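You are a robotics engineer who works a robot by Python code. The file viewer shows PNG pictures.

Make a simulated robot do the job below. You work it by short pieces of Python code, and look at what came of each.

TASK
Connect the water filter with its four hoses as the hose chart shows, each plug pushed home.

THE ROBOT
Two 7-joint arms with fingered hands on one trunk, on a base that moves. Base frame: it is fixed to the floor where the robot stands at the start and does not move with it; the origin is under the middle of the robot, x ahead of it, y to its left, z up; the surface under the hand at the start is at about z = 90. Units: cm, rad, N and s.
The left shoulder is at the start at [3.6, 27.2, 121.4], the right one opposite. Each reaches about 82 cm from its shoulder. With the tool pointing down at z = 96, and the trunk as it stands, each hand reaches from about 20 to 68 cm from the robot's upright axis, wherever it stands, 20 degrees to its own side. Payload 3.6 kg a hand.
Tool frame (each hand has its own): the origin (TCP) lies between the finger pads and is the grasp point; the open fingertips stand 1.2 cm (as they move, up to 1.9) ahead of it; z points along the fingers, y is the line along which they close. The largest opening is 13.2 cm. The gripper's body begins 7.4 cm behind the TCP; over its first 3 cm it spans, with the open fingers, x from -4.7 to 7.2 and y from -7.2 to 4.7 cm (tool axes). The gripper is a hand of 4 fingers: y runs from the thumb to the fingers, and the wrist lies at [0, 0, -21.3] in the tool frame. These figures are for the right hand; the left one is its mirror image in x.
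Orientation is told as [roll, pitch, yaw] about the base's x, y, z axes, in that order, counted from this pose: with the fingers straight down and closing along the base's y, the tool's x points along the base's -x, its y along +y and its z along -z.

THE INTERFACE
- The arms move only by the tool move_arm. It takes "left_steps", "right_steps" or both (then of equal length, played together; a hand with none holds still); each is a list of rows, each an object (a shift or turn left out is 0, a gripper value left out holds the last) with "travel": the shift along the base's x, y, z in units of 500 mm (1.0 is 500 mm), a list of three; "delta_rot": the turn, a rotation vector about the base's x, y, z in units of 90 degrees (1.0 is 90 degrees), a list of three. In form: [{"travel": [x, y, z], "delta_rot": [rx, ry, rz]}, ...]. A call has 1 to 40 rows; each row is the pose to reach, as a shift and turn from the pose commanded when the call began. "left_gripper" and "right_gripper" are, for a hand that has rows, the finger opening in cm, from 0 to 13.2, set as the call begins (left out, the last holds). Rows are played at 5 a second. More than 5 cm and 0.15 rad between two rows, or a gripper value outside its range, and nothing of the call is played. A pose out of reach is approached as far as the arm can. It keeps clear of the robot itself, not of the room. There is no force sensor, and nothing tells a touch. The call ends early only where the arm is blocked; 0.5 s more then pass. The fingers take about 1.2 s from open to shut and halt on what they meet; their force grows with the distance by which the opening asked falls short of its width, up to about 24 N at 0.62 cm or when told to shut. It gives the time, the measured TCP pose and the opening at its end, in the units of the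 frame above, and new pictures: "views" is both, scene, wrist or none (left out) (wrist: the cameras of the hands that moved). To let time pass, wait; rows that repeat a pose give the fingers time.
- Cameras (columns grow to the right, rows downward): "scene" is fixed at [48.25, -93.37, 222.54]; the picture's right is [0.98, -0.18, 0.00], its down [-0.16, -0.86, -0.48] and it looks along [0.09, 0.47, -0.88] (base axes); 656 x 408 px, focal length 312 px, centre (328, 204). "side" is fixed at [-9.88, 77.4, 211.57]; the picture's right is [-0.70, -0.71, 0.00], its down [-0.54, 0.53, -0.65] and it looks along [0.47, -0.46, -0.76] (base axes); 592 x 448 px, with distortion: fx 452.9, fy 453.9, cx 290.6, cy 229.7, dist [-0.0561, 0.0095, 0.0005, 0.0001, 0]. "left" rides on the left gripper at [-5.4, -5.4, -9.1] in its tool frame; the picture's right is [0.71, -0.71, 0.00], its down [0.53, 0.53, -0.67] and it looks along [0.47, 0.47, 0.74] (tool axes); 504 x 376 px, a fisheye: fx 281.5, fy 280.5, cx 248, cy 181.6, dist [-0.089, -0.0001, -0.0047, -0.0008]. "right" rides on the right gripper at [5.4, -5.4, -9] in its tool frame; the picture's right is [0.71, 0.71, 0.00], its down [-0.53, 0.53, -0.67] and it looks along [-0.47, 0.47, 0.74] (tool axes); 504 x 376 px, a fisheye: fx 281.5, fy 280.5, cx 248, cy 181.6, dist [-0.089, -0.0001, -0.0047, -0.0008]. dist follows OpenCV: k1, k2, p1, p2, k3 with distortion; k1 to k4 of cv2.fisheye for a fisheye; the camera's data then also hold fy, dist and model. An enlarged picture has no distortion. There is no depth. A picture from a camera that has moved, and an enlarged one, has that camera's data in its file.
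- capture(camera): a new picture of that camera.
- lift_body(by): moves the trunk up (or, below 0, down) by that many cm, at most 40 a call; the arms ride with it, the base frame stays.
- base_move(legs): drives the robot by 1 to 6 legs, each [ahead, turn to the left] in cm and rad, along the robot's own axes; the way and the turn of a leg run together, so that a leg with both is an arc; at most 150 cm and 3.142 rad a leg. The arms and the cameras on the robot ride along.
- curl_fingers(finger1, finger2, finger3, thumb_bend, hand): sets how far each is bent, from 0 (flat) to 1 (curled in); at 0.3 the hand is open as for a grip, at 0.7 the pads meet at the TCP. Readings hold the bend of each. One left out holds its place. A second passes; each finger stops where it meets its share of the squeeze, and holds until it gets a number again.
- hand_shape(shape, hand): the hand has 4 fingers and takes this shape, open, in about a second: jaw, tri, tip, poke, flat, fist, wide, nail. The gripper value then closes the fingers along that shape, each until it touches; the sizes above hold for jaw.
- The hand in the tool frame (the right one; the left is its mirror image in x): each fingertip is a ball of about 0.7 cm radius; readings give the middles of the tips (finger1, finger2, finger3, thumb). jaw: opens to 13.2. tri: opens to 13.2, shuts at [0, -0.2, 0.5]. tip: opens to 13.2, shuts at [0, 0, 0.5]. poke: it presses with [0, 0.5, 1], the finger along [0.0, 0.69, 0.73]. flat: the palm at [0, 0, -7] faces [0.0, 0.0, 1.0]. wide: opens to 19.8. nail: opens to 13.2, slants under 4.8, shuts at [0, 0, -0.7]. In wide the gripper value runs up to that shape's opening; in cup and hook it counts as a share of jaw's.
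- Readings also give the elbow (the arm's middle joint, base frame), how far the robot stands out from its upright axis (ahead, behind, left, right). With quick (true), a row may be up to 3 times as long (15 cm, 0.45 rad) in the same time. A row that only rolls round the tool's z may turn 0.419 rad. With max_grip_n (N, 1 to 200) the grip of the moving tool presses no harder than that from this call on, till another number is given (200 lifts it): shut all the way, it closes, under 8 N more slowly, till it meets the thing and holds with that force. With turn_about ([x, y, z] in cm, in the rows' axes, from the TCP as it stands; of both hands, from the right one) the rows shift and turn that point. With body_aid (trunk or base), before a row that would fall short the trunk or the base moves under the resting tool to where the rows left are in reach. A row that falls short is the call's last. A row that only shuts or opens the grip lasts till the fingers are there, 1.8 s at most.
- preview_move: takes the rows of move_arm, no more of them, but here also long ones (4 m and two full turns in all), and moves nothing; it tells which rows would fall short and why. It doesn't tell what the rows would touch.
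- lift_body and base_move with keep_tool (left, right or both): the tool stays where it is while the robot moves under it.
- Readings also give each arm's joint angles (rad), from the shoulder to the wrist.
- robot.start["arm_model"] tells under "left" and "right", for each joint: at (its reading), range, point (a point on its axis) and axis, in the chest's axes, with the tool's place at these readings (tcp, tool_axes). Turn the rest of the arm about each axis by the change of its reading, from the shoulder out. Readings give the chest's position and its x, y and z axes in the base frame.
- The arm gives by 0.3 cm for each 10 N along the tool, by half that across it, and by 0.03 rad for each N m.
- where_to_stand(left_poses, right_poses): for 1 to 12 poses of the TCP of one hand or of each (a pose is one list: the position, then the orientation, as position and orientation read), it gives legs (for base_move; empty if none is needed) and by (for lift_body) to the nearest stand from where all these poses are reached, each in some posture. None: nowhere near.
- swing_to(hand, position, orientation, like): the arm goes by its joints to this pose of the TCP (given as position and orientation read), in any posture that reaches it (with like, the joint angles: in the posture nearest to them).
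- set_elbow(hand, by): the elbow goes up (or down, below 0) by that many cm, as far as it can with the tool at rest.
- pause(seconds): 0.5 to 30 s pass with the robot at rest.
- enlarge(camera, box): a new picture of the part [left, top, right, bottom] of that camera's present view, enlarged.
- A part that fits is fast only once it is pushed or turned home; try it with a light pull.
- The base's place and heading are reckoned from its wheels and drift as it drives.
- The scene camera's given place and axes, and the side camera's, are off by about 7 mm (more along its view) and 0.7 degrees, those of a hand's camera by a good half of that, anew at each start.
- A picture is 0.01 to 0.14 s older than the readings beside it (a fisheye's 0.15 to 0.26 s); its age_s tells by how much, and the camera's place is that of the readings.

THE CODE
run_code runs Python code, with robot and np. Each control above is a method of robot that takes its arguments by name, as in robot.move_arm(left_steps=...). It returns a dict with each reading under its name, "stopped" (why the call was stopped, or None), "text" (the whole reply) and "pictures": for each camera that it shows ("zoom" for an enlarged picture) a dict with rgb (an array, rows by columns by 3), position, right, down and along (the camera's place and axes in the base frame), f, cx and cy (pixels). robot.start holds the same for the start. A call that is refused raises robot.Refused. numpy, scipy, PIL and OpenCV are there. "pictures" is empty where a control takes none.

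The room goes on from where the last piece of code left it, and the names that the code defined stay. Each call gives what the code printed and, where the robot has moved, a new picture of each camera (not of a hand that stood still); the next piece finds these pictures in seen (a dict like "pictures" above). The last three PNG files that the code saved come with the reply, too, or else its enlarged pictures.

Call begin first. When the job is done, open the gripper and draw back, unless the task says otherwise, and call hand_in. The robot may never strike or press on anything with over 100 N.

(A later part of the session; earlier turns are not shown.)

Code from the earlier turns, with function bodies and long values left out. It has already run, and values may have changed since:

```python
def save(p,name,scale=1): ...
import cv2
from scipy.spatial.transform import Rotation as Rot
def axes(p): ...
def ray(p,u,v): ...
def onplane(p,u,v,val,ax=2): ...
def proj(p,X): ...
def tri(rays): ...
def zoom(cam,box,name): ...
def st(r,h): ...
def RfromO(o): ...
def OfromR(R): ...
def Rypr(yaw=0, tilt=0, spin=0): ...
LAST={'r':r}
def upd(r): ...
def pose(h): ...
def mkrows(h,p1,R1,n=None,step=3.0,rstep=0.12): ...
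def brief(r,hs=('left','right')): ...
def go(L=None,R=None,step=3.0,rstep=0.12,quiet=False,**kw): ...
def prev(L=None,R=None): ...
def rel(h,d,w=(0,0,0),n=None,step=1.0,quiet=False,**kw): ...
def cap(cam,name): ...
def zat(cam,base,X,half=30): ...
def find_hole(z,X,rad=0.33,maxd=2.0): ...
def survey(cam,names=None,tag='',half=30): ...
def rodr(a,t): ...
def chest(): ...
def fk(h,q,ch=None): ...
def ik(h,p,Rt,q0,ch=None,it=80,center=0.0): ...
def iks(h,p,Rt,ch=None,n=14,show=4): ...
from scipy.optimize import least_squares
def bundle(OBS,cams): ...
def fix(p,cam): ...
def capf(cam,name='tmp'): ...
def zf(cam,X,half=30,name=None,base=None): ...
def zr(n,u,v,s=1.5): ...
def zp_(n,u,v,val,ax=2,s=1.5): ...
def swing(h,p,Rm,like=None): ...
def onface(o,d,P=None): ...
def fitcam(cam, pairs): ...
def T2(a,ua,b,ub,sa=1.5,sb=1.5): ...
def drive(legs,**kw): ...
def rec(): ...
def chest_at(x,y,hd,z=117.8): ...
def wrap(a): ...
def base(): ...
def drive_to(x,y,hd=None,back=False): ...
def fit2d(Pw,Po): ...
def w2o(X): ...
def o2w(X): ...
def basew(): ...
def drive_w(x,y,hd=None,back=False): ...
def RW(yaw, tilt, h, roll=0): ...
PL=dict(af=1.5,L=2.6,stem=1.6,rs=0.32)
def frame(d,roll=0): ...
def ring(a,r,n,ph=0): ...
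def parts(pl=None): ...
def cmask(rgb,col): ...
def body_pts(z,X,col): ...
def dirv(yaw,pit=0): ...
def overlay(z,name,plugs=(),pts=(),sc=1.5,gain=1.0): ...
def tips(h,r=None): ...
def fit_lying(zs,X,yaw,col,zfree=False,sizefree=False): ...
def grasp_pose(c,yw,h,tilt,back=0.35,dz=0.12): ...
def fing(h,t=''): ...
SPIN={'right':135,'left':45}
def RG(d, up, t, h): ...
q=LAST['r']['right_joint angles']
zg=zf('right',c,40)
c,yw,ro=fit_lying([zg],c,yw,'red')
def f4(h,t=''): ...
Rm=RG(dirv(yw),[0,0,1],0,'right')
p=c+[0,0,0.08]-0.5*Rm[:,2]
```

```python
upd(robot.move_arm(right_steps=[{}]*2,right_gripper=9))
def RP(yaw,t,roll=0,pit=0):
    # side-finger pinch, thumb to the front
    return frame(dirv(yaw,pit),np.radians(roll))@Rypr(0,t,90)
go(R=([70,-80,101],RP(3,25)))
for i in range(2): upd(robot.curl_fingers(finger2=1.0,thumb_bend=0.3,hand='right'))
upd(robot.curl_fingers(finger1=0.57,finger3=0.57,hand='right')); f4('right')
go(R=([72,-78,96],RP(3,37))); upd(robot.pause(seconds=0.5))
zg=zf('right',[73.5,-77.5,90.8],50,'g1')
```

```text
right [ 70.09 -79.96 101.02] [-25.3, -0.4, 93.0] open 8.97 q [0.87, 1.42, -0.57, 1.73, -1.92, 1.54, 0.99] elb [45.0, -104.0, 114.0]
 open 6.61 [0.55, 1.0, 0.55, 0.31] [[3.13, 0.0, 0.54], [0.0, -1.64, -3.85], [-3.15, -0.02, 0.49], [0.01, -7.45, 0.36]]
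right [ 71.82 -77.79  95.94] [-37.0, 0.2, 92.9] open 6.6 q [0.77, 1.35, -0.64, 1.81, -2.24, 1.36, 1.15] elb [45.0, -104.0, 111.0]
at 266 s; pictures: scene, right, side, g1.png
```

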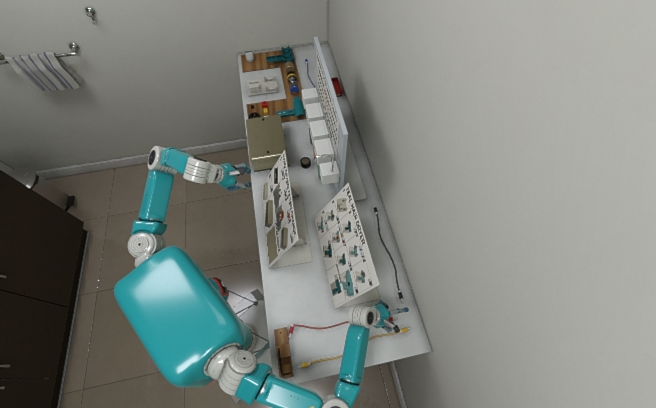

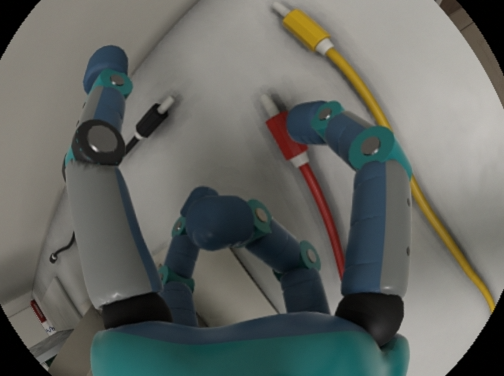

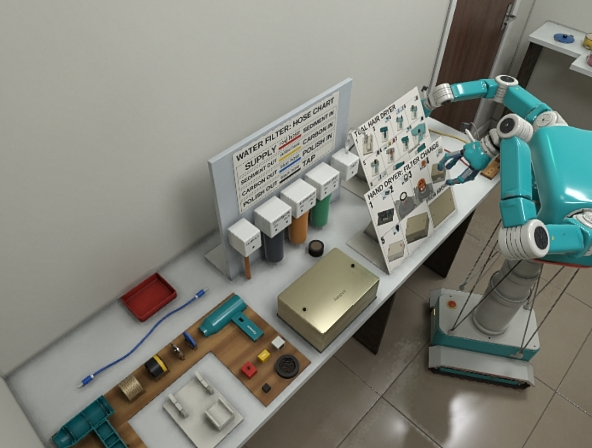

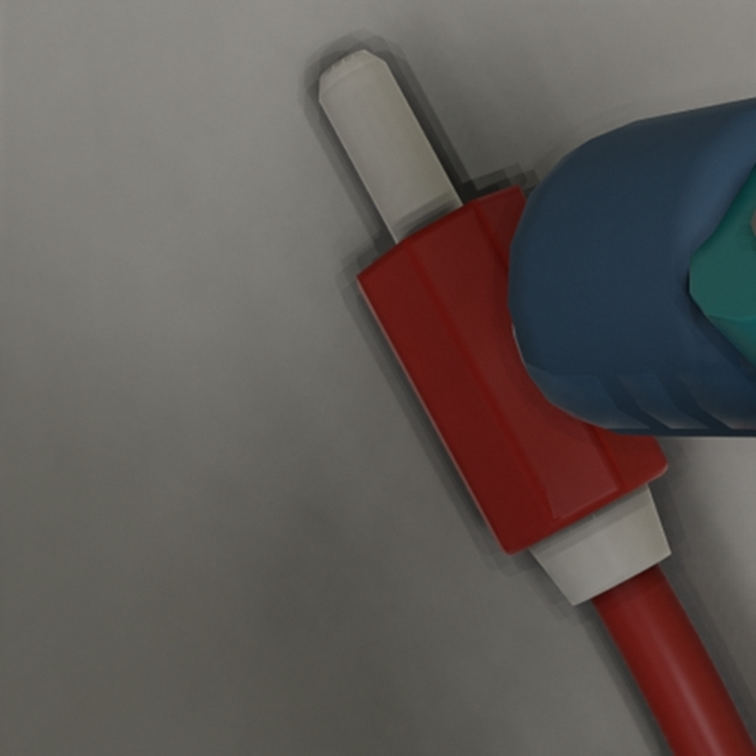

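```python
c,yw,ro=fit_lying([zg],[73.5,-77.5,90.8],5,'red')
def gp(c,Rm,yw,back=0.4,dz=0.1): return np.array(c)-back*dirv(yw)+[0,0,dz]-0.5*Rm[:,2]
Rm=RP(yw,37); go(R=(gp(c,Rm,yw)+[0,0,1.6],Rm),step=1); upd(robot.pause(seconds=0.5))
zg=zf('right',c,50); c,yw,ro=fit_lying([zg],c,yw,'red'); overlay(zg,'o1',[(c,frame(dirv(yw),ro))],gain=1.3)
Rm=RP(yw,37); p=gp(c,Rm,yw)
go(R=(p+[0,0,0.4],Rm),step=0.5)
upd(robot.curl_fingers(finger1=0.62,finger3=0.62,hand='right')); f4('right')
go(R=(p,Rm),step=0.3); print('want',p,tips('right')[[0,2]])
upd(robot.curl_fingers(finger1=0.78,finger3=0.78,hand='right')); f4('right'); print(pose('right')[0])
zf('right',c,60,'g1')
rel('right',[0,0,3],step=0.5); f4('right')
rel('right',[0,-3,7],step=1); upd(robot.pause(seconds=1)); f4('right')
zg=zf('right',pose('right')[0]+dirv(0)*0.8,60,'g2')
```

```text
plug [ 72.99 -78.6   90.8 ] yaw 2.6 roll -28.8 af 1.47 L 2.58 rms 0.104
right [ 72.43 -78.89  93.02] [-36.8, 0.2, 92.9] open 6.6 q [0.71, 1.34, -0.66, 1.78, -2.28, 1.29, 1.15] elb [44.0, -104.0, 110.0]
plug [ 72.94 -78.62  90.8 ] yaw -4.5 roll -16.1 af 1.47 L 2.58 rms 0.013
right [ 72.23 -78.51  91.66] [-37.3, -0.2, 85.5] open 6.6 q [0.73, 1.28, -0.68, 1.77, -2.36, 1.38, 1.29] elb [45.0, -102.0, 109.0]
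 open 6.33 [0.62, 1.0, 0.62, 0.31] [[2.0, 0.06, 0.52], [0.0, -1.64, -3.85], [-1.99, 0.09, 0.47], [0.01, -7.45, 0.36]]
right [ 72.36 -78.47  91.2 ] [-37.3, -0.1, 85.5] open 6.26 q [0.72, 1.28, -0.68, 1.77, -2.37, 1.37, 1.29] elb [45.0, -103.0, 109.0]
want [ 72.25 -78.56  91.3 ] [[ 72.47 -80.48  90.75]
 [ 72.73 -76.5   90.78]]
 open 6.21 [0.64, 1.0, 0.7, 0.31] [[1.61, -0.01, 0.71], [0.0, -1.64, -3.85], [-0.96, -0.05, 0.23], [0.01, -7.45, 0.36]]
[ 72.26 -78.72  91.36]
right [ 72.36 -78.49  94.31] [-37.2, -0.2, 85.5] open 6.17 q [0.76, 1.3, -0.66, 1.78, -2.31, 1.42, 1.26] elb [46.0, -103.0, 110.0]
 open 6.17 [0.64, 1.0, 0.69, 0.31] [[1.61, -0.01, 0.71], [0.0, -1.64, -3.85], [-0.96, 0.05, 0.33], [0.01, -7.45, 0.36]]
right [ 72.43 -81.56 101.28] [-37.2, -0.2, 85.5] open 6.11 q [0.8, 1.44, -0.56, 1.8, -2.16, 1.47, 1.18] elb [44.0, -105.0, 114.0]
 open 6.11 [0.66, 1.0, 0.71, 0.31] [[1.24, -0.03, 0.58], [0.0, -1.64, -3.85], [-0.82, -0.01, 0.17], [0.01, -7.45, 0.36]]
at 277 s; pictures: scene, right, side, o1.png, g1.png, g2.png
```

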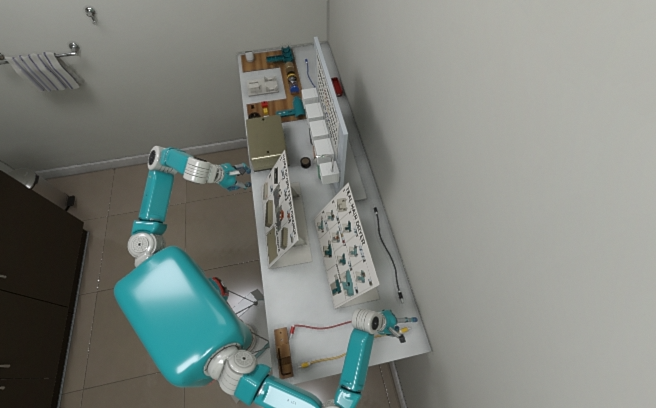

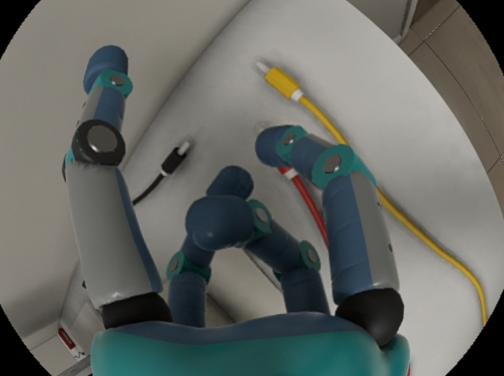

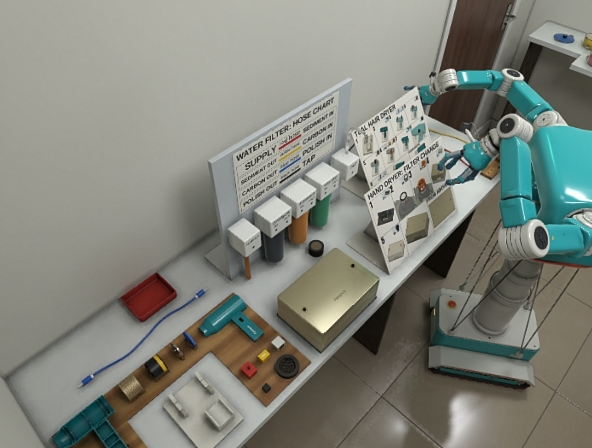

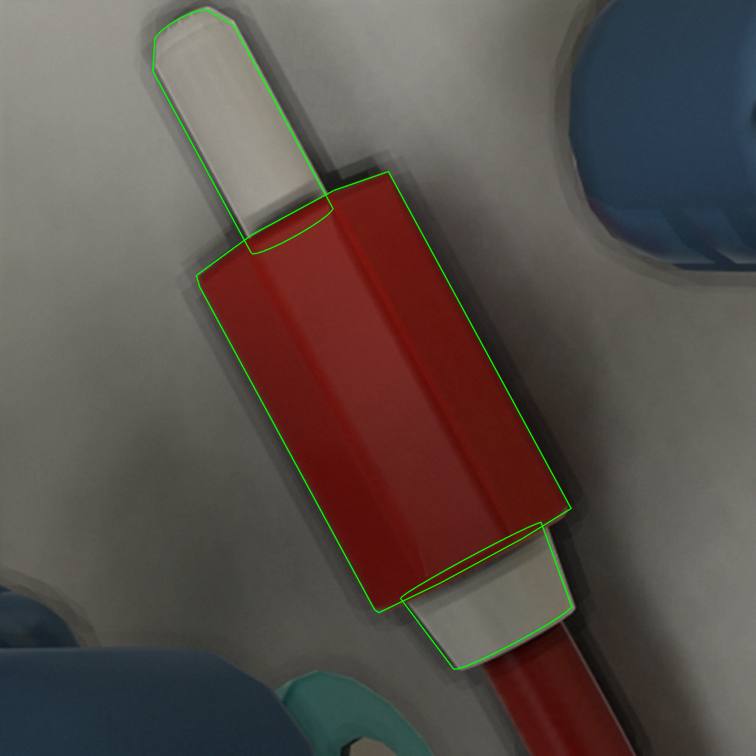

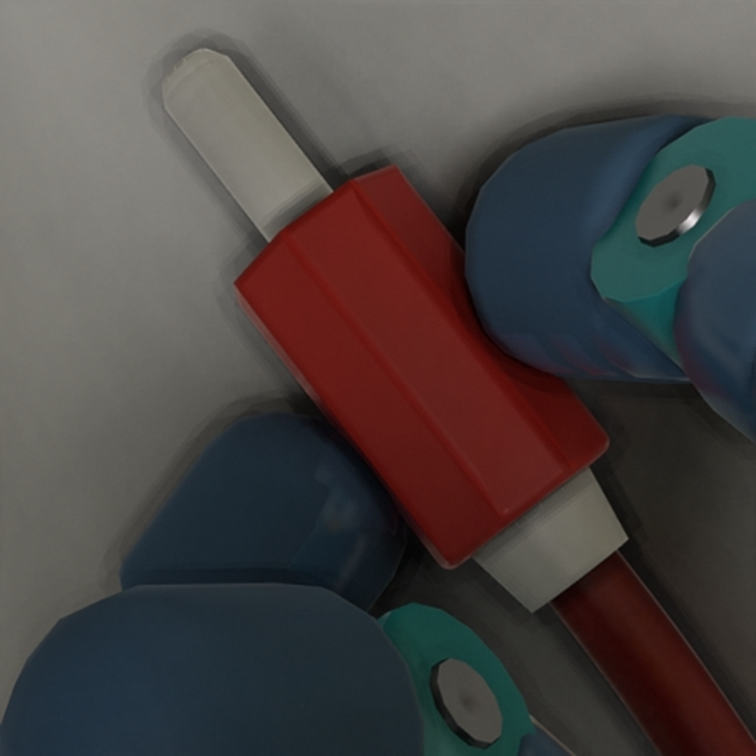

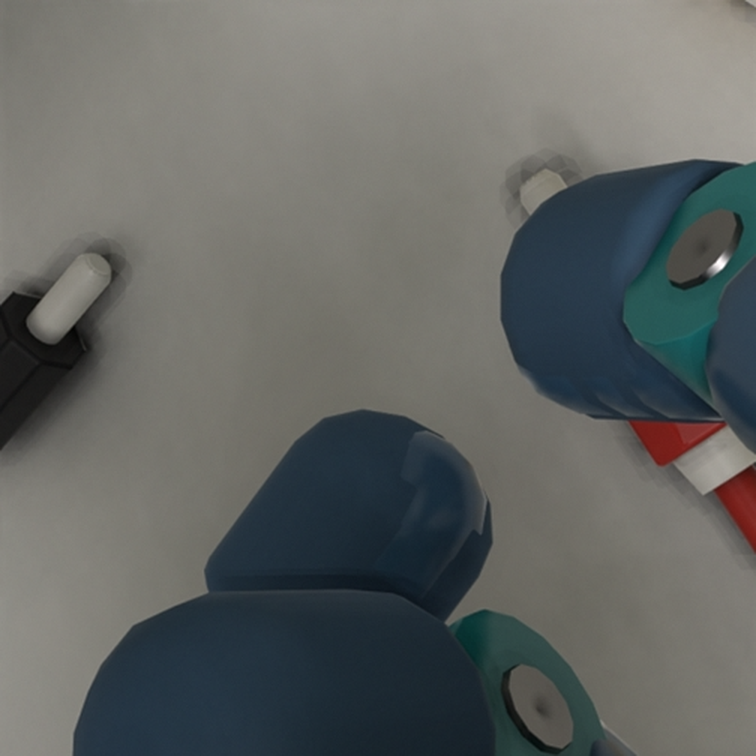

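```python
upd(robot.curl_fingers(finger1=0.45,finger3=0.45,hand='right'))
go(R=([71,-80,102],Rypr(0,10,135)))
upd(robot.hand_shape(shape='tip',hand='right'))
go(R=([71.5,-79,97],Rypr(0,0,180)),right_gripper=5); upd(robot.pause(seconds=0.5))
zg=zf('right',[73,-78.6,90.8],50,'g1')
```

```text
right [ 70.81 -80.09 102.05] [-6.9, 6.9, 134.6] open 7.39 q [1.08, 1.3, -0.68, 1.39, -1.77, 1.75, 0.06] elb [47.0, -100.0, 115.0]
right [ 71.62 -78.92  96.92] [0.3, 0.2, 180.0] open 4.86 q [1.12, 1.18, -0.77, 1.14, -1.73, 1.76, -0.83] elb [49.0, -96.0, 114.0]
at 284 s; pictures: scene, right, side, g1.png
```

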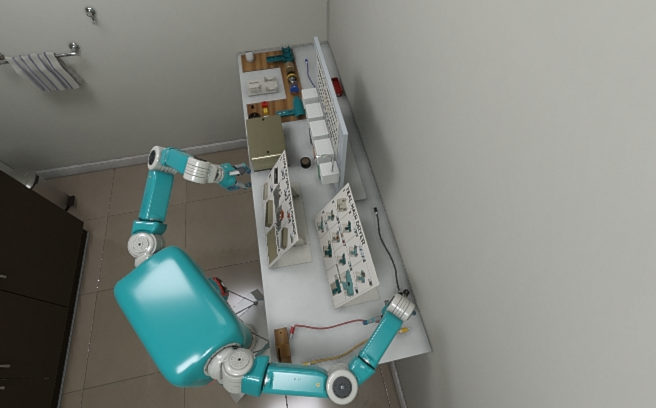

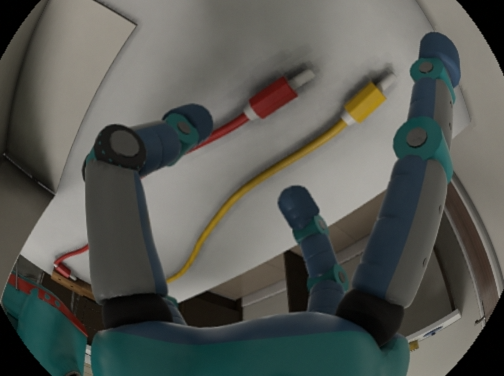

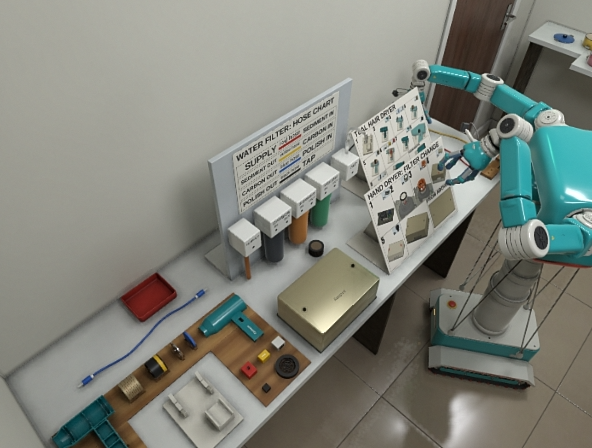

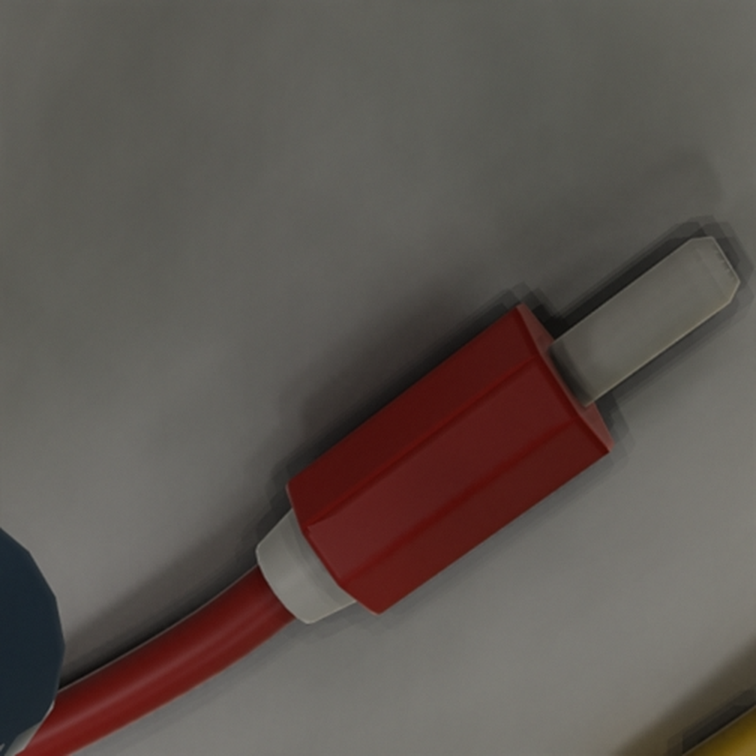

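```python
c,yw,ro=fit_lying([zg],[73.5,-78.6,90.8],0,'red')
Rm=RW(yw,0,'right'); go(R=(gp(c,Rm,yw)+[0,0,1.6],Rm),step=1,right_gripper=3.5); upd(robot.pause(seconds=0.5))
zg=zf('right',c,50); c,yw,ro=fit_lying([zg],c,yw,'red'); fit_lying([zg],c,yw,'red',zfree=True)
Rm=RW(yw,0,'right'); p=gp(c,Rm,yw,0.3,0.03)
go(R=(p,Rm),step=0.4); print('want',p,tips('right')[[1,3]])
upd(robot.move_arm(right_steps=[{}]*3,right_gripper=0)); f4('right'); print(pose('right')[0])
zf('right',c,60,'g1')
rel('right',[0,0,3],step=0.5); f4('right')
zg=zf('right',pose('right')[0]+dirv(0)*0.8,60,'g2')
rel('right',[0,-2,7],step=1); upd(robot.pause(seconds=1)); f4('right')
zg=zf('right',pose('right')[0]+dirv(0)*0.8,60,'g3')
```

```text
plug [ 73.25 -79.37  90.8 ] yaw -6.5 roll 21.0 af 1.47 L 2.58 rms 0.031
right [ 72.94 -79.29  93.05] [0.2, -0.4, 173.8] open 3.46 q [1.09, 1.13, -0.8, 1.04, -1.75, 1.69, -0.79] elb [49.0, -95.0, 112.0]
plug [ 73.42 -79.31  90.8 ] yaw -5.6 roll 12.1 af 1.46 L 2.58 rms 0.039
plug [ 73.28 -79.43  90.49] yaw -6.8 roll -21.1 af 1.47 L 2.58 rms 0.010
right [ 72.94 -79.28  91.27] [-0.2, -0.1, 174.3] open 3.51 q [1.06, 1.12, -0.8, 1.04, -1.76, 1.65, -0.8] elb [49.0, -95.0, 111.0]
want [ 73.12 -79.28  91.33] [[ 72.67 -81.68  90.76]
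 [ 73.21 -76.89  90.8 ]]
 open 1.16 [0.23, 0.68, 0.2, 0.66] [[7.93, 0.01, 0.21], [-0.02, 1.11, 0.47], [-8.2, 0.06, 0.14], [0.07, -1.23, 0.47]]
[ 72.96 -79.25  91.26]
right [ 73.01 -79.47  94.16] [-0.3, 0.0, 174.4] open 1.16 q [1.1, 1.14, -0.79, 1.05, -1.75, 1.7, -0.8] elb [48.0, -95.0, 112.0]
 open 1.16 [0.27, 0.68, 0.27, 0.66] [[7.59, 0.07, 0.41], [-0.02, 1.11, 0.47], [-7.58, -0.01, 0.26], [0.07, -1.23, 0.47]]
right [ 73.12 -81.39 101.28] [-0.3, 0.0, 174.3] open 1.16 q [1.21, 1.2, -0.78, 1.02, -1.72, 1.83, -0.84] elb [49.0, -96.0, 116.0]
 open 1.16 [0.27, 0.68, 0.27, 0.66] [[7.59, 0.07, 0.41], [-0.02, 1.11, 0.47], [-7.58, -0.01, 0.26], [0.07, -1.23, 0.47]]
at 294 s; pictures: scene, right, side, g1.png, g2.png, g3.png
```

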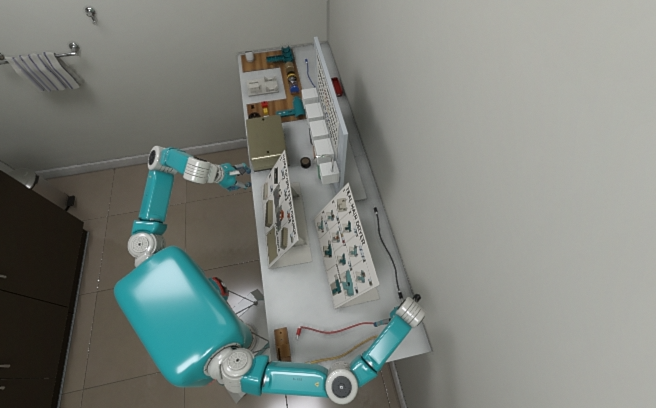

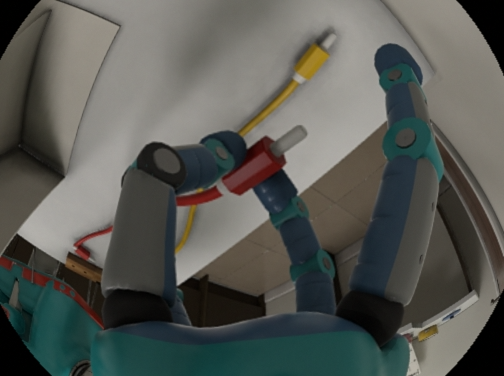

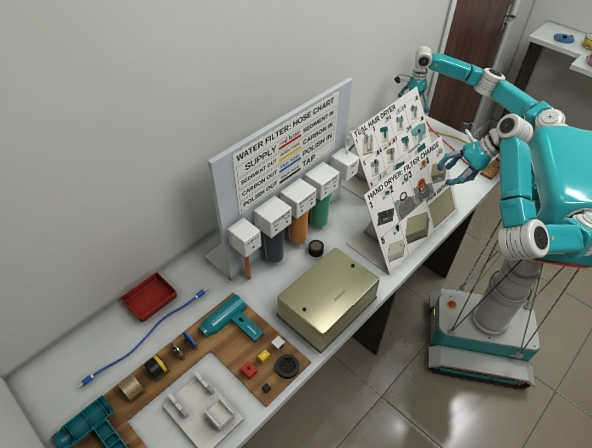

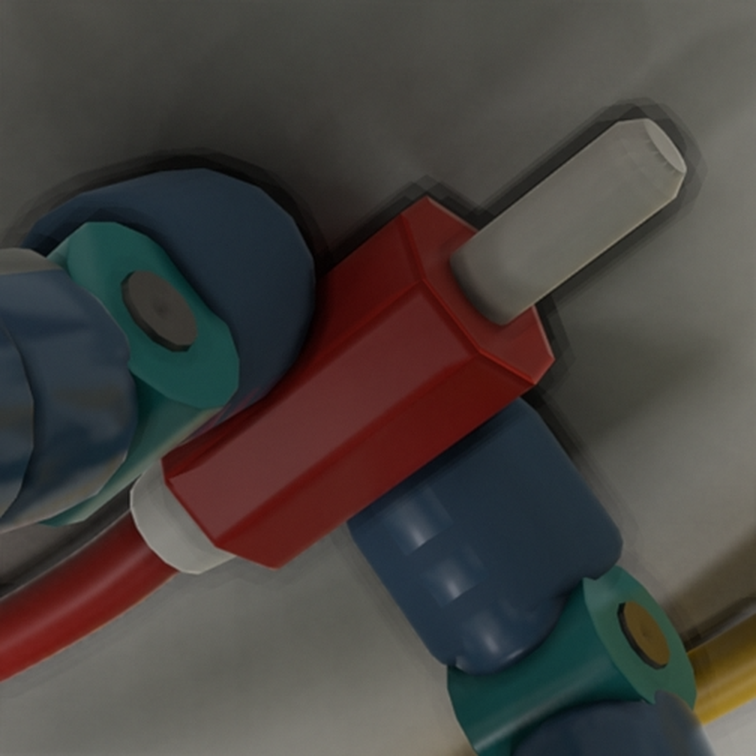

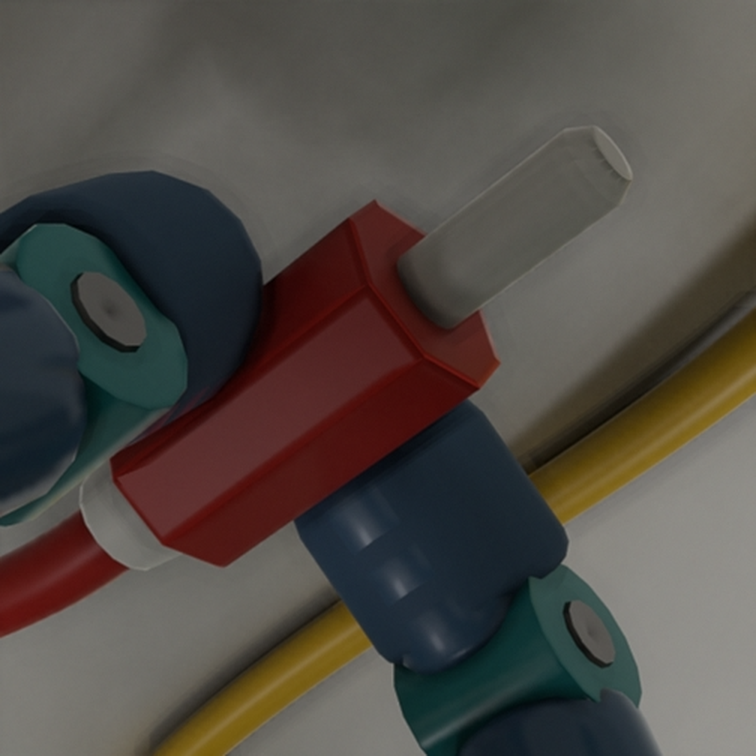

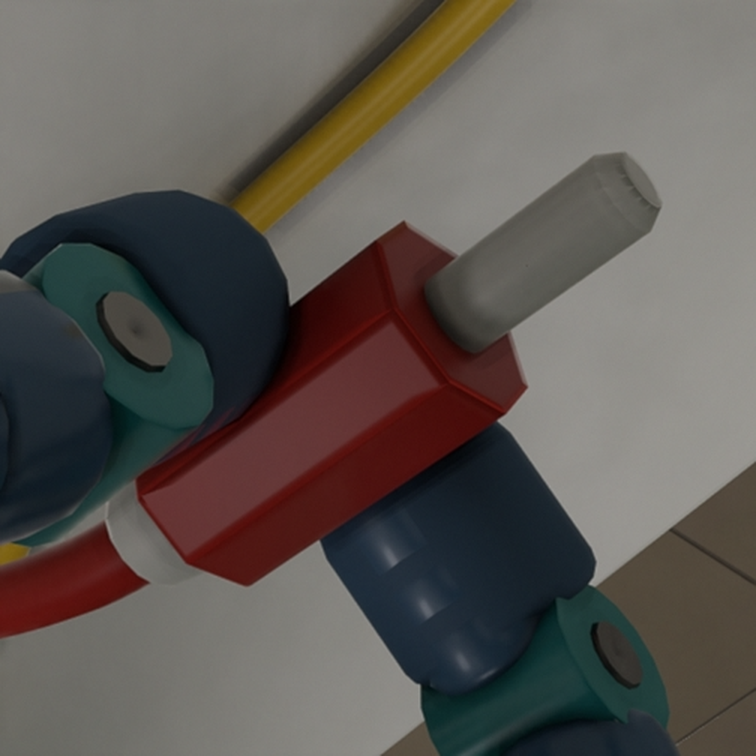

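```python
ZG0=zg; PG0=pose('right')
rel('right',[-4,-2,4],step=1.5)
upd(robot.lift_body(by=10)); rel('right',[-10,0,0],step=1.5)
upd(robot.lift_body(by=10)); rel('right',[-8,0,0],step=1.5)
r=upd(robot.lift_body(by=8)); brief(r); upd(robot.pause(seconds=2)); f4('right')
zg=zf('right',pose('right')[0]+dirv(0)*0.8,60,'g3')
zf('side',o2w(pose('right')[0])+[-5,0,-15],80,'s1')
```

```text
right [ 69.25 -83.33 105.24] [-0.3, 0.1, 174.4] open 1.16 q [1.22, 1.39, -0.84, 1.27, -1.55, 1.84, -0.72] elb [47.0, -100.0, 119.0]
right [ 59.02 -83.29 115.02] [-0.3, 0.1, 174.4] open 1.16 q [1.04, 1.6, -0.74, 1.76, -1.37, 1.77, -0.43] elb [43.0, -107.0, 130.0]
right [ 51.03 -83.42 125.33] [-0.3, 0.1, 174.4] open 1.15 q [0.84, 1.73, -0.52, 2.07, -1.25, 1.72, -0.23] elb [39.0, -109.0, 142.0]
left [ 25.96 -24.52 151.22] [-0.3, -35.1, 33.3] open 5.09 q [1.74, 1.05, -0.76, 1.89, -1.62, 1.91, -0.38] elb [-2.0, -14.0, 154.0]
right [ 51.01 -83.41 131.62] [-0.3, 0.0, 174.4] open 1.15 q [0.75, 1.68, -0.39, 2.06, -1.26, 1.78, -0.21] elb [40.0, -109.0, 146.0]
 open 1.15 [0.27, 0.68, 0.28, 0.66] [[7.59, 0.07, 0.41], [-0.02, 1.11, 0.47], [-7.51, -0.03, 0.38], [0.07, -1.23, 0.47]]
at 306 s; pictures: scene, right, left, side, g3.png, s1.png
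```

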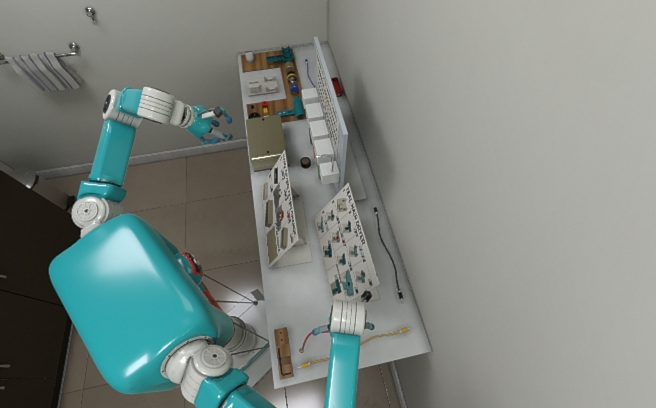

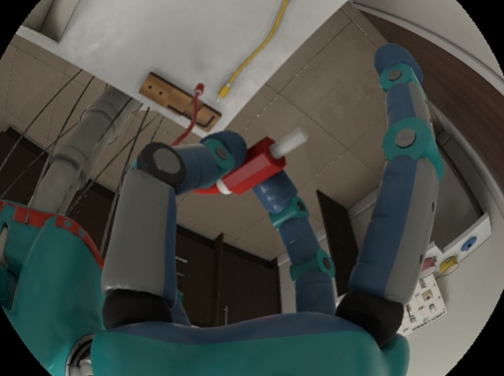

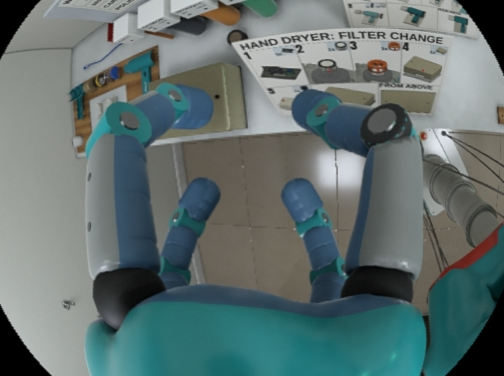

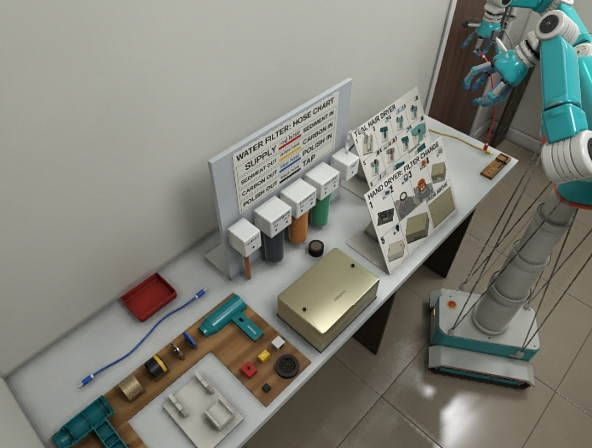

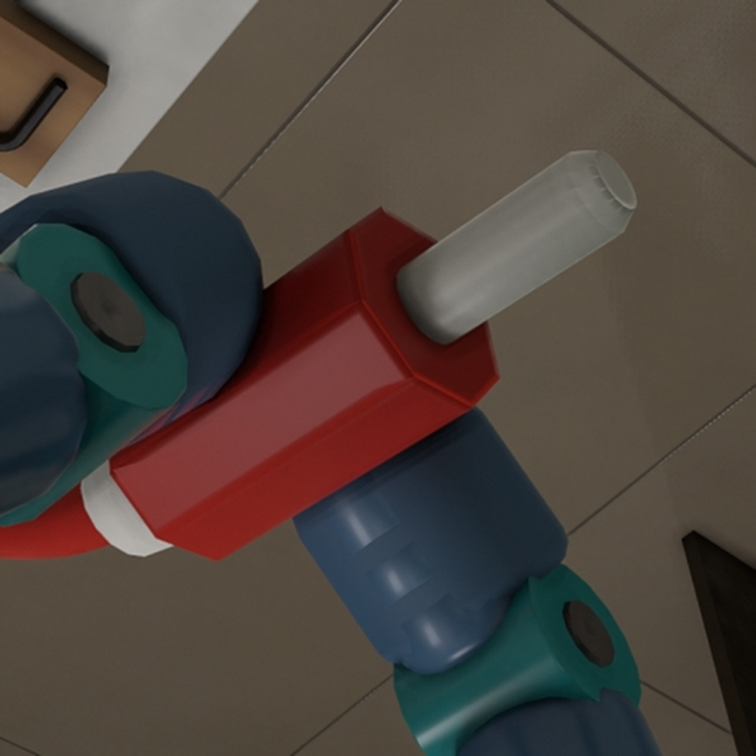

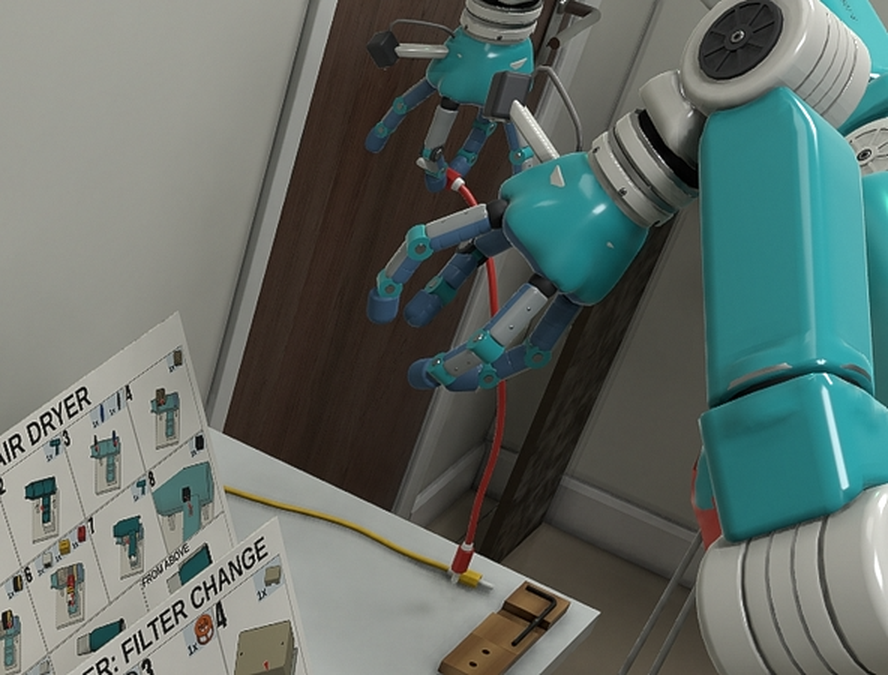

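```python
from scipy.ndimage import map_coordinates
def sil_samples(z,c,F,col,use):
    # returns model points (plug frame), image normals, kind
    out=[]; PP=parts()
    hulls={k:proj(z,P@F.T+c) for k,P in PP.items()}
    hp={k:cv2.convexHull(uv.astype(np.float32)) for k,uv in hulls.items()}
    s=z['f']/((c-z['position'])@z['along']); front=((z['position']-c)@F[:,0])>PL['L']/2
    for k in use:
        uv=hulls[k]; idx=cv2.convexHull(uv.astype(np.float32),returnPoints=False).ravel(); cen=uv.mean(0)
        for i,j in zip(idx,np.roll(idx,-1)):
            e=uv[j]-uv[i]; Ln=np.linalg.norm(e)
            if Ln<1e-3: continue
            n=np.array([e[1],-e[0]])/Ln
            if n@(uv[i]-cen)<0: n=-n
            m=max(1,int(Ln/(0.08*s)))
            for t in (np.arange(m)+.5)/m:
                P=PP[k][i]*(1-t)+PP[k][j]*t; p=uv[i]*(1-t)+uv[j]*t; pt=(float(p[0]),float(p[1]))
                if k=='stem' and (P[0]<PL['L']/2+0.12 or (not front and cv2.pointPolygonTest(hp['body'],pt,True)>-0.08*s)): continue
                if k=='body' and front and cv2.pointPolygonTest(hp['stem'],pt,True)>-0.08*s: continue
                if k=='body' and P[0]<-PL['L']/2+0.05 and cv2.pointPolygonTest(hp['collar'],pt,True)>-0.08*s: continue
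                out.append((P,n,k))
    return out,s
def colorok(v,col):
    R,G,B=v[...,0],v[...,1],v[...,2]
    if col=='red': return (R>1.3*G+3)&(R>1.25*B)
    if col=='yellow': return (R>1.35*B+5)&(G>1.25*B+3)
    if col=='blue': return (B>1.9*R+3)&(B>1.6*G)
    if col=='black': return (v.max(-1)<60)&(B<1.35*R+4)
    if col=='grey': return (v.max(-1)-v.min(-1)<0.2*v.max(-1)+3)
def fit_edges(zs,c,F,col,rngs=(0.35,0.2,0.1,0.06,0.05),prior=None,use=('stem','body'),sizefree=False,verbose=True):
    c=np.array(c,float); F=F.copy(); c0=c.copy(); F0=F.copy()
    ims=[cv2.GaussianBlur(np.array(z['rgb']).astype(np.float32),(0,0),0.9) for z in zs]; sc=np.ones(3)
    for rg in rngs:
        M=[]
        for z,im in zip(zs,ims):
            sm,s=sil_samples(z,c,F,col,use); H,W=im.shape[:2]
            P=np.array([a[0] for a in sm]); N=np.array([a[1] for a in sm]); kd=np.array([a[2] for a in sm]); uv=proj(z,P@F.T+c)
            K=int(max(4,rg*s)); ts=np.arange(-K-4,K+5,1.0); Q=uv[:,None,:]+ts[None,:,None]*N[:,None,:]-0.5
            pr=np.stack([map_coordinates(im[...,ch],[Q[...,1],Q[...,0]],order=1,mode='nearest') for ch in range(3)],-1)
            g=np.linalg.norm(pr[:,2:]-pr[:,:-2],axis=-1)[:,3:-3]; tt=ts[4:-4]
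            ins,outs=pr[:,:-8],pr[:,8:]
            ok=np.where((kd=='body')[:,None],colorok(ins,col)&~colorok(outs,col),colorok(ins,'grey')&(ins.mean(-1)>35))
            scv=g*ok*np.exp(-0.5*(tt/(K*0.9))**2); j=scv.argmax(1); r_=np.arange(len(j))
            good=(scv[r_,j]>2.5)&(j>0)&(j<len(tt)-1)&(uv[:,0]>3)&(uv[:,0]<W-3)&(uv[:,1]>3)&(uv[:,1]<H-3)
            jj=np.clip(j,1,len(tt)-2); a,b,d=g[r_,jj-1],g[r_,jj],g[r_,jj+1]; sub=np.clip(0.5*(a-d)/np.minimum(a-2*b+d,-1e-6),-1,1)
            T=uv+(tt[jj]+sub)[:,None]*N; M.append((z,P[good],N[good],T[good],s,kd[good]))
        def res(x):
            Fn=Rot.from_rotvec(x[3:6]).as_matrix()@F; cn=c+x[:3]; out=[]
            for z,P,N,T,s,kd in M:
                if len(P)==0: continue
                Pm=P.copy()
                if sizefree: Pm[kd=='body',1:]*=1+x[6]; Pm[:,0]+=np.where(P[:,0]>1.5,x[8],0); Pm[:,0]+=x[7]*np.clip(P[:,0],-1.29,1.29); Pm[kd=='stem',1:]*=1+x[9]
                out+=list(((proj(z,Pm@Fn.T+cn)-T)*N).sum(1)/s/0.015)
            out+=list((cn-c0)/1.0)+list(Rot.from_matrix(Fn@F0.T).as_rotvec()/0.5)+list(x[6:]/0.2)
            if prior: out+=list(prior(cn,Fn))
            return np.array(out)
        so=least_squares(res,np.zeros(10 if sizefree else 6),loss='cauchy',f_scale=max(1.0,rg/0.06))
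        c=c+so.x[:3]; F=Rot.from_rotvec(so.x[3:6]).as_matrix()@F
    n=sum(len(m[1]) for m in M); inl=(np.abs(so.fun[:n])<1.5).sum()
    if verbose: print('fit n',[ (int((m[5]=='stem').sum()),int((m[5]=='body').sum())) for m in M],'inl',inl,'c',c,'dir',np.round(ang(F[:,0]),1),so.x[6:] if sizefree else '')
    return c,F,inl
def ang(d): return np.degrees([np.arctan2(d[1],d[0]),np.arcsin(d[2])])
def pinch_prior(h,ps=None,tp=None,w=0.08):
    p,Rm=ps or pose(h); tp=np.array(tp if tp is not None else LAST['r'][h+'_fingertips']); y0=(tp[1,1]+tp[3,1])/2
    def f(c,F):
        ct=Rm.T@(c-p); d=Rm.T@F[:,0]; a=(np.array([0,y0,0.47])-ct)@d; q=ct+a*d
        return [(q[1]-y0)/w,d[1]/0.05]
    return f
def inhand(h,zs,col,t0,ps=None,back=0.3,name='o1',show=True,**kw):
    p,Rm=ps or pose(h); sg=1 if h=='right' else -1; best=None
    for t in np.atleast_1d(t0):
      d=Rm@np.array([sg*np.cos(np.radians(t)),0,np.sin(np.radians(t))]); up=np.cross(d,Rm[:,1]); 
      for ro in (0,15,30):
        F=np.array([d,Rm[:,1],up]).T@Rot.from_euler('x',ro,degrees=True).as_matrix()
        o=fit_edges(zs,p+0.47*Rm[:,2]+back*d,F,col,prior=pinch_prior(h,(p,Rm)),verbose=False,**kw)
        if best is None or o[2]>best[2]: best=o
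    c,F,inl=best; ct=Rm.T@(c-p); dt=Rm.T@F[:,0]; e=np.array([0,0,0.47])-ct
    print('inl',inl,'centre(tool)',ct,'tilt %.1f side %.1f'%(np.degrees(np.arctan2(dt[2],sg*dt[0])),np.degrees(np.arcsin(dt[1]))),'back %.2f'%(-e@dt),'tip(tool)',ct+dt*(PL['L']/2+PL['stem']))
    if show:
        for i,z in enumerate(zs): overlay(z,name+'_%d'%i,[(c,F)],gain=1.3)
    return ct,Rm.T@F
inhand('right',[ZG0],'red',[-5,-12],PG0,name='o1')
IH=inhand('right',[zg],'red',[-10,-18],name='o2')
upd(robot.pause(seconds=10))
zg=zf('right',pose('right')[0]+dirv(0)*0.8,60)
IH=inhand('right',[zg],'red',[-10,-18],name='o3')
```

```text
inl 103 centre(tool) [0.13 0.12 0.56] tilt 0.9 side 2.6 back 0.14 tip(tool) [3.02 0.25 0.6 ]
inl 94 centre(tool) [ 0.1  -0.1   0.56] tilt -10.6 side -2.7 back 0.08 tip(tool) [ 2.94 -0.23  0.03]
inl 99 centre(tool) [ 0.07 -0.07  0.58] tilt -4.0 side 1.3 back 0.06 tip(tool) [2.96 0.   0.38]
at 316 s; pictures: scene, side, o1_0.png, o2_0.png, o3_0.png
```

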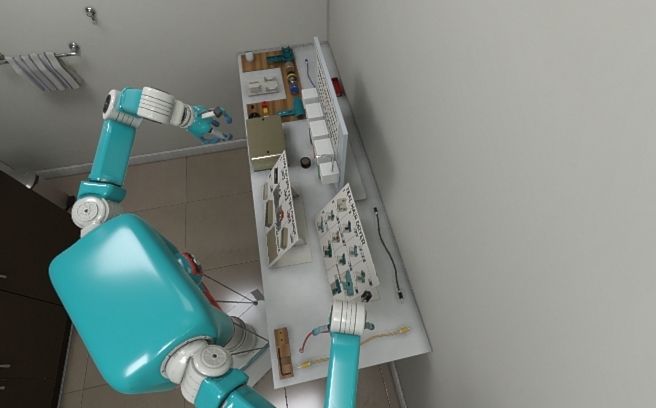

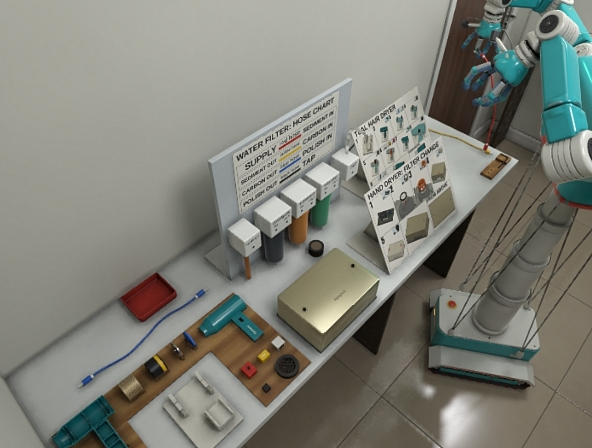

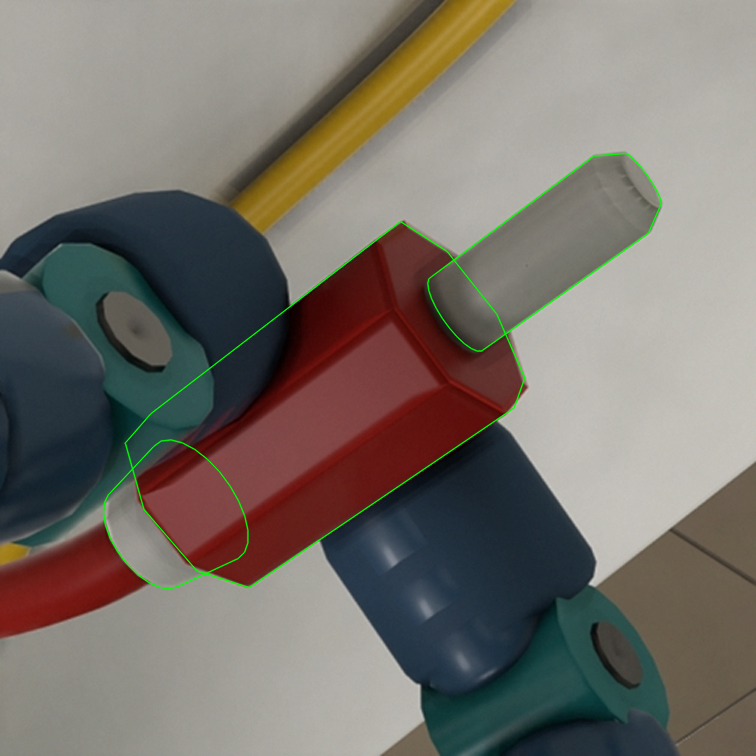

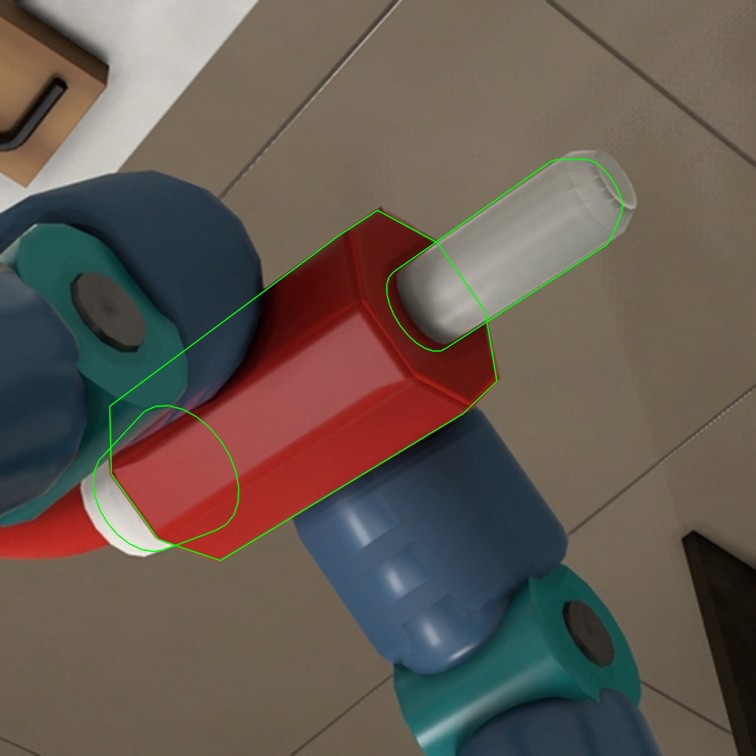

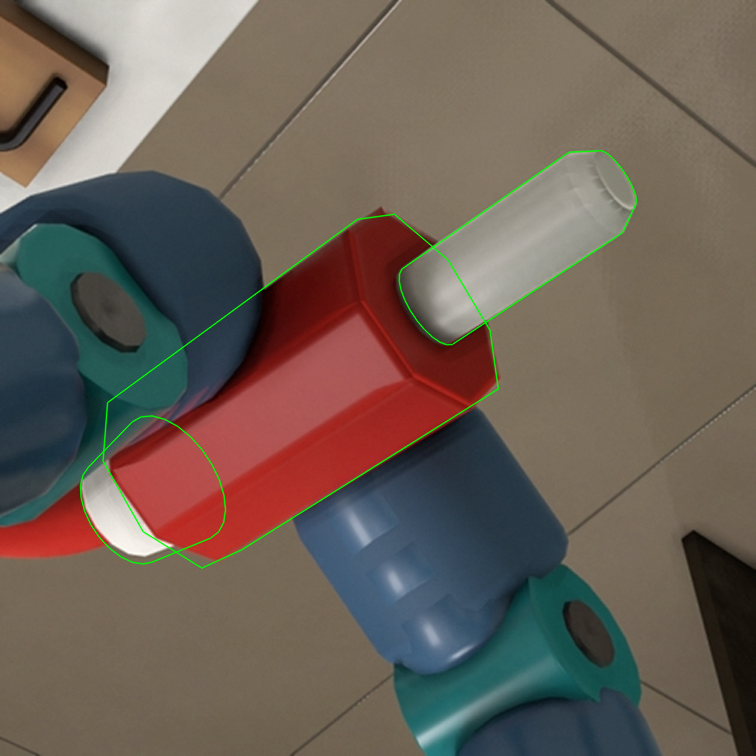

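```python
def RB(p,yaw=None):
    b=base(); c_,s_=np.cos(b[2]),np.sin(b[2]); return np.array([b[0]+c_*p[0]-s_*p[1],b[1]+s_*p[0]+c_*p[1],p[2]])
def hd(): return np.degrees(base()[2])
go(R=([50,-80,140],RW(-3,15,'right')),step=1.2,rstep=0.05)
drive([[-22,0]])
go(R=(RB([50,-14,150]),RW(hd(),30,'right')),L=(RB([42,22,148]),Rypr(hd(),35,0)),step=1.2,rstep=0.05)
drive([[-22,0]]); print(basew())
f4('right')
```

```text
right [ 50.26 -79.98 140.04] [0.1, 15.2, 176.8] open 1.15 q [1.19, 1.61, -0.53, 2.15, -1.33, 1.94, -0.05] elb [42.0, -106.0, 149.0]
base [-19.03, -78.38, 0.585] None out [49.1, 25.3, 51.9, 63.2]
left [  3.65 -37.1  148.03] [-0.2, -35.1, 33.6] open 5.09 q [1.79, 1.24, -0.92, 2.11, -1.51, 1.74, -0.28] elb [-26.0, -25.0, 155.0]
right [ 30.38 -62.54 150.14] [-0.2, 30.1, -146.5] open 1.16 q [1.93, 0.9, -1.1, 1.62, -1.57, 1.73, -0.42] elb [27.0, -95.0, 158.0]
base [-37.25, -90.16, 0.586] None out [57.1, 25.8, 55.1, 45.7]
[-33.53 -90.78  34.86]
 open 1.16 [0.27, 0.68, 0.28, 0.66] [[7.59, 0.07, 0.41], [-0.01, 0.93, 0.5], [-7.51, -0.03, 0.38], [0.07, -1.23, 0.47]]
at 328 s; pictures: scene, right, left, side
```

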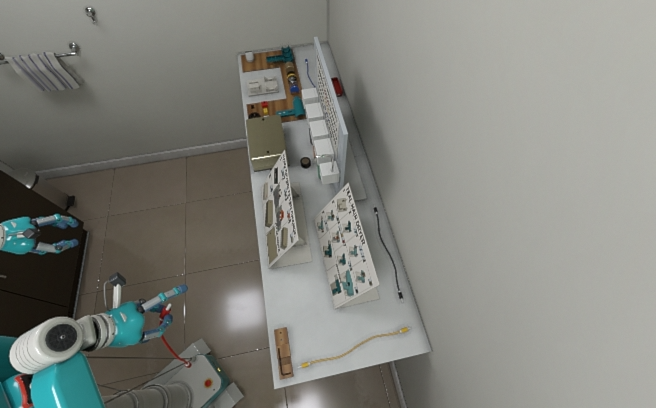

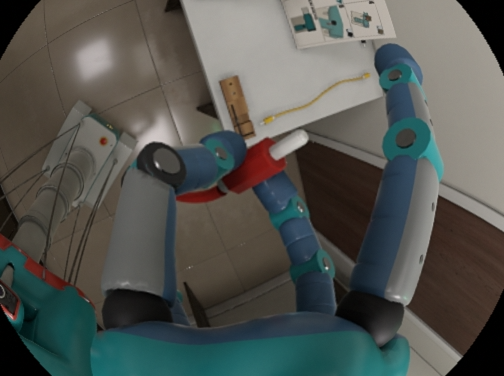

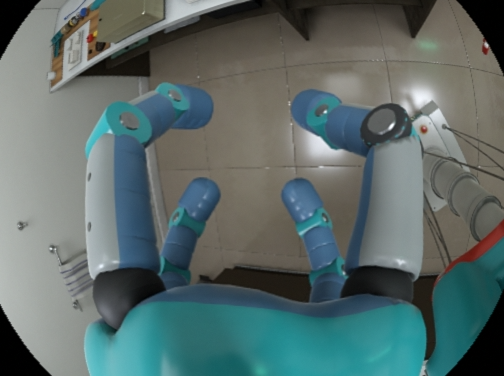

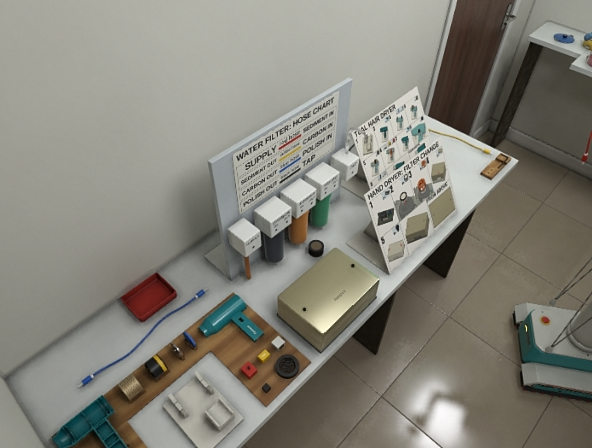

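```python
drive_w(-34,9,0); print(basew()); f4('right')
upd(robot.pause(seconds=1))
```

```text
base [-38.18, 14.62, 0.001] None out [57.4, 25.0, 54.9, 45.9]
[-36.81  13.96   1.34]
 open 1.16 [0.27, 0.68, 0.28, 0.66] [[7.59, 0.07, 0.41], [-0.01, 0.93, 0.5], [-7.51, -0.03, 0.38], [0.07, -1.23, 0.47]]
at 344 s; pictures: scene, right, left, side
```

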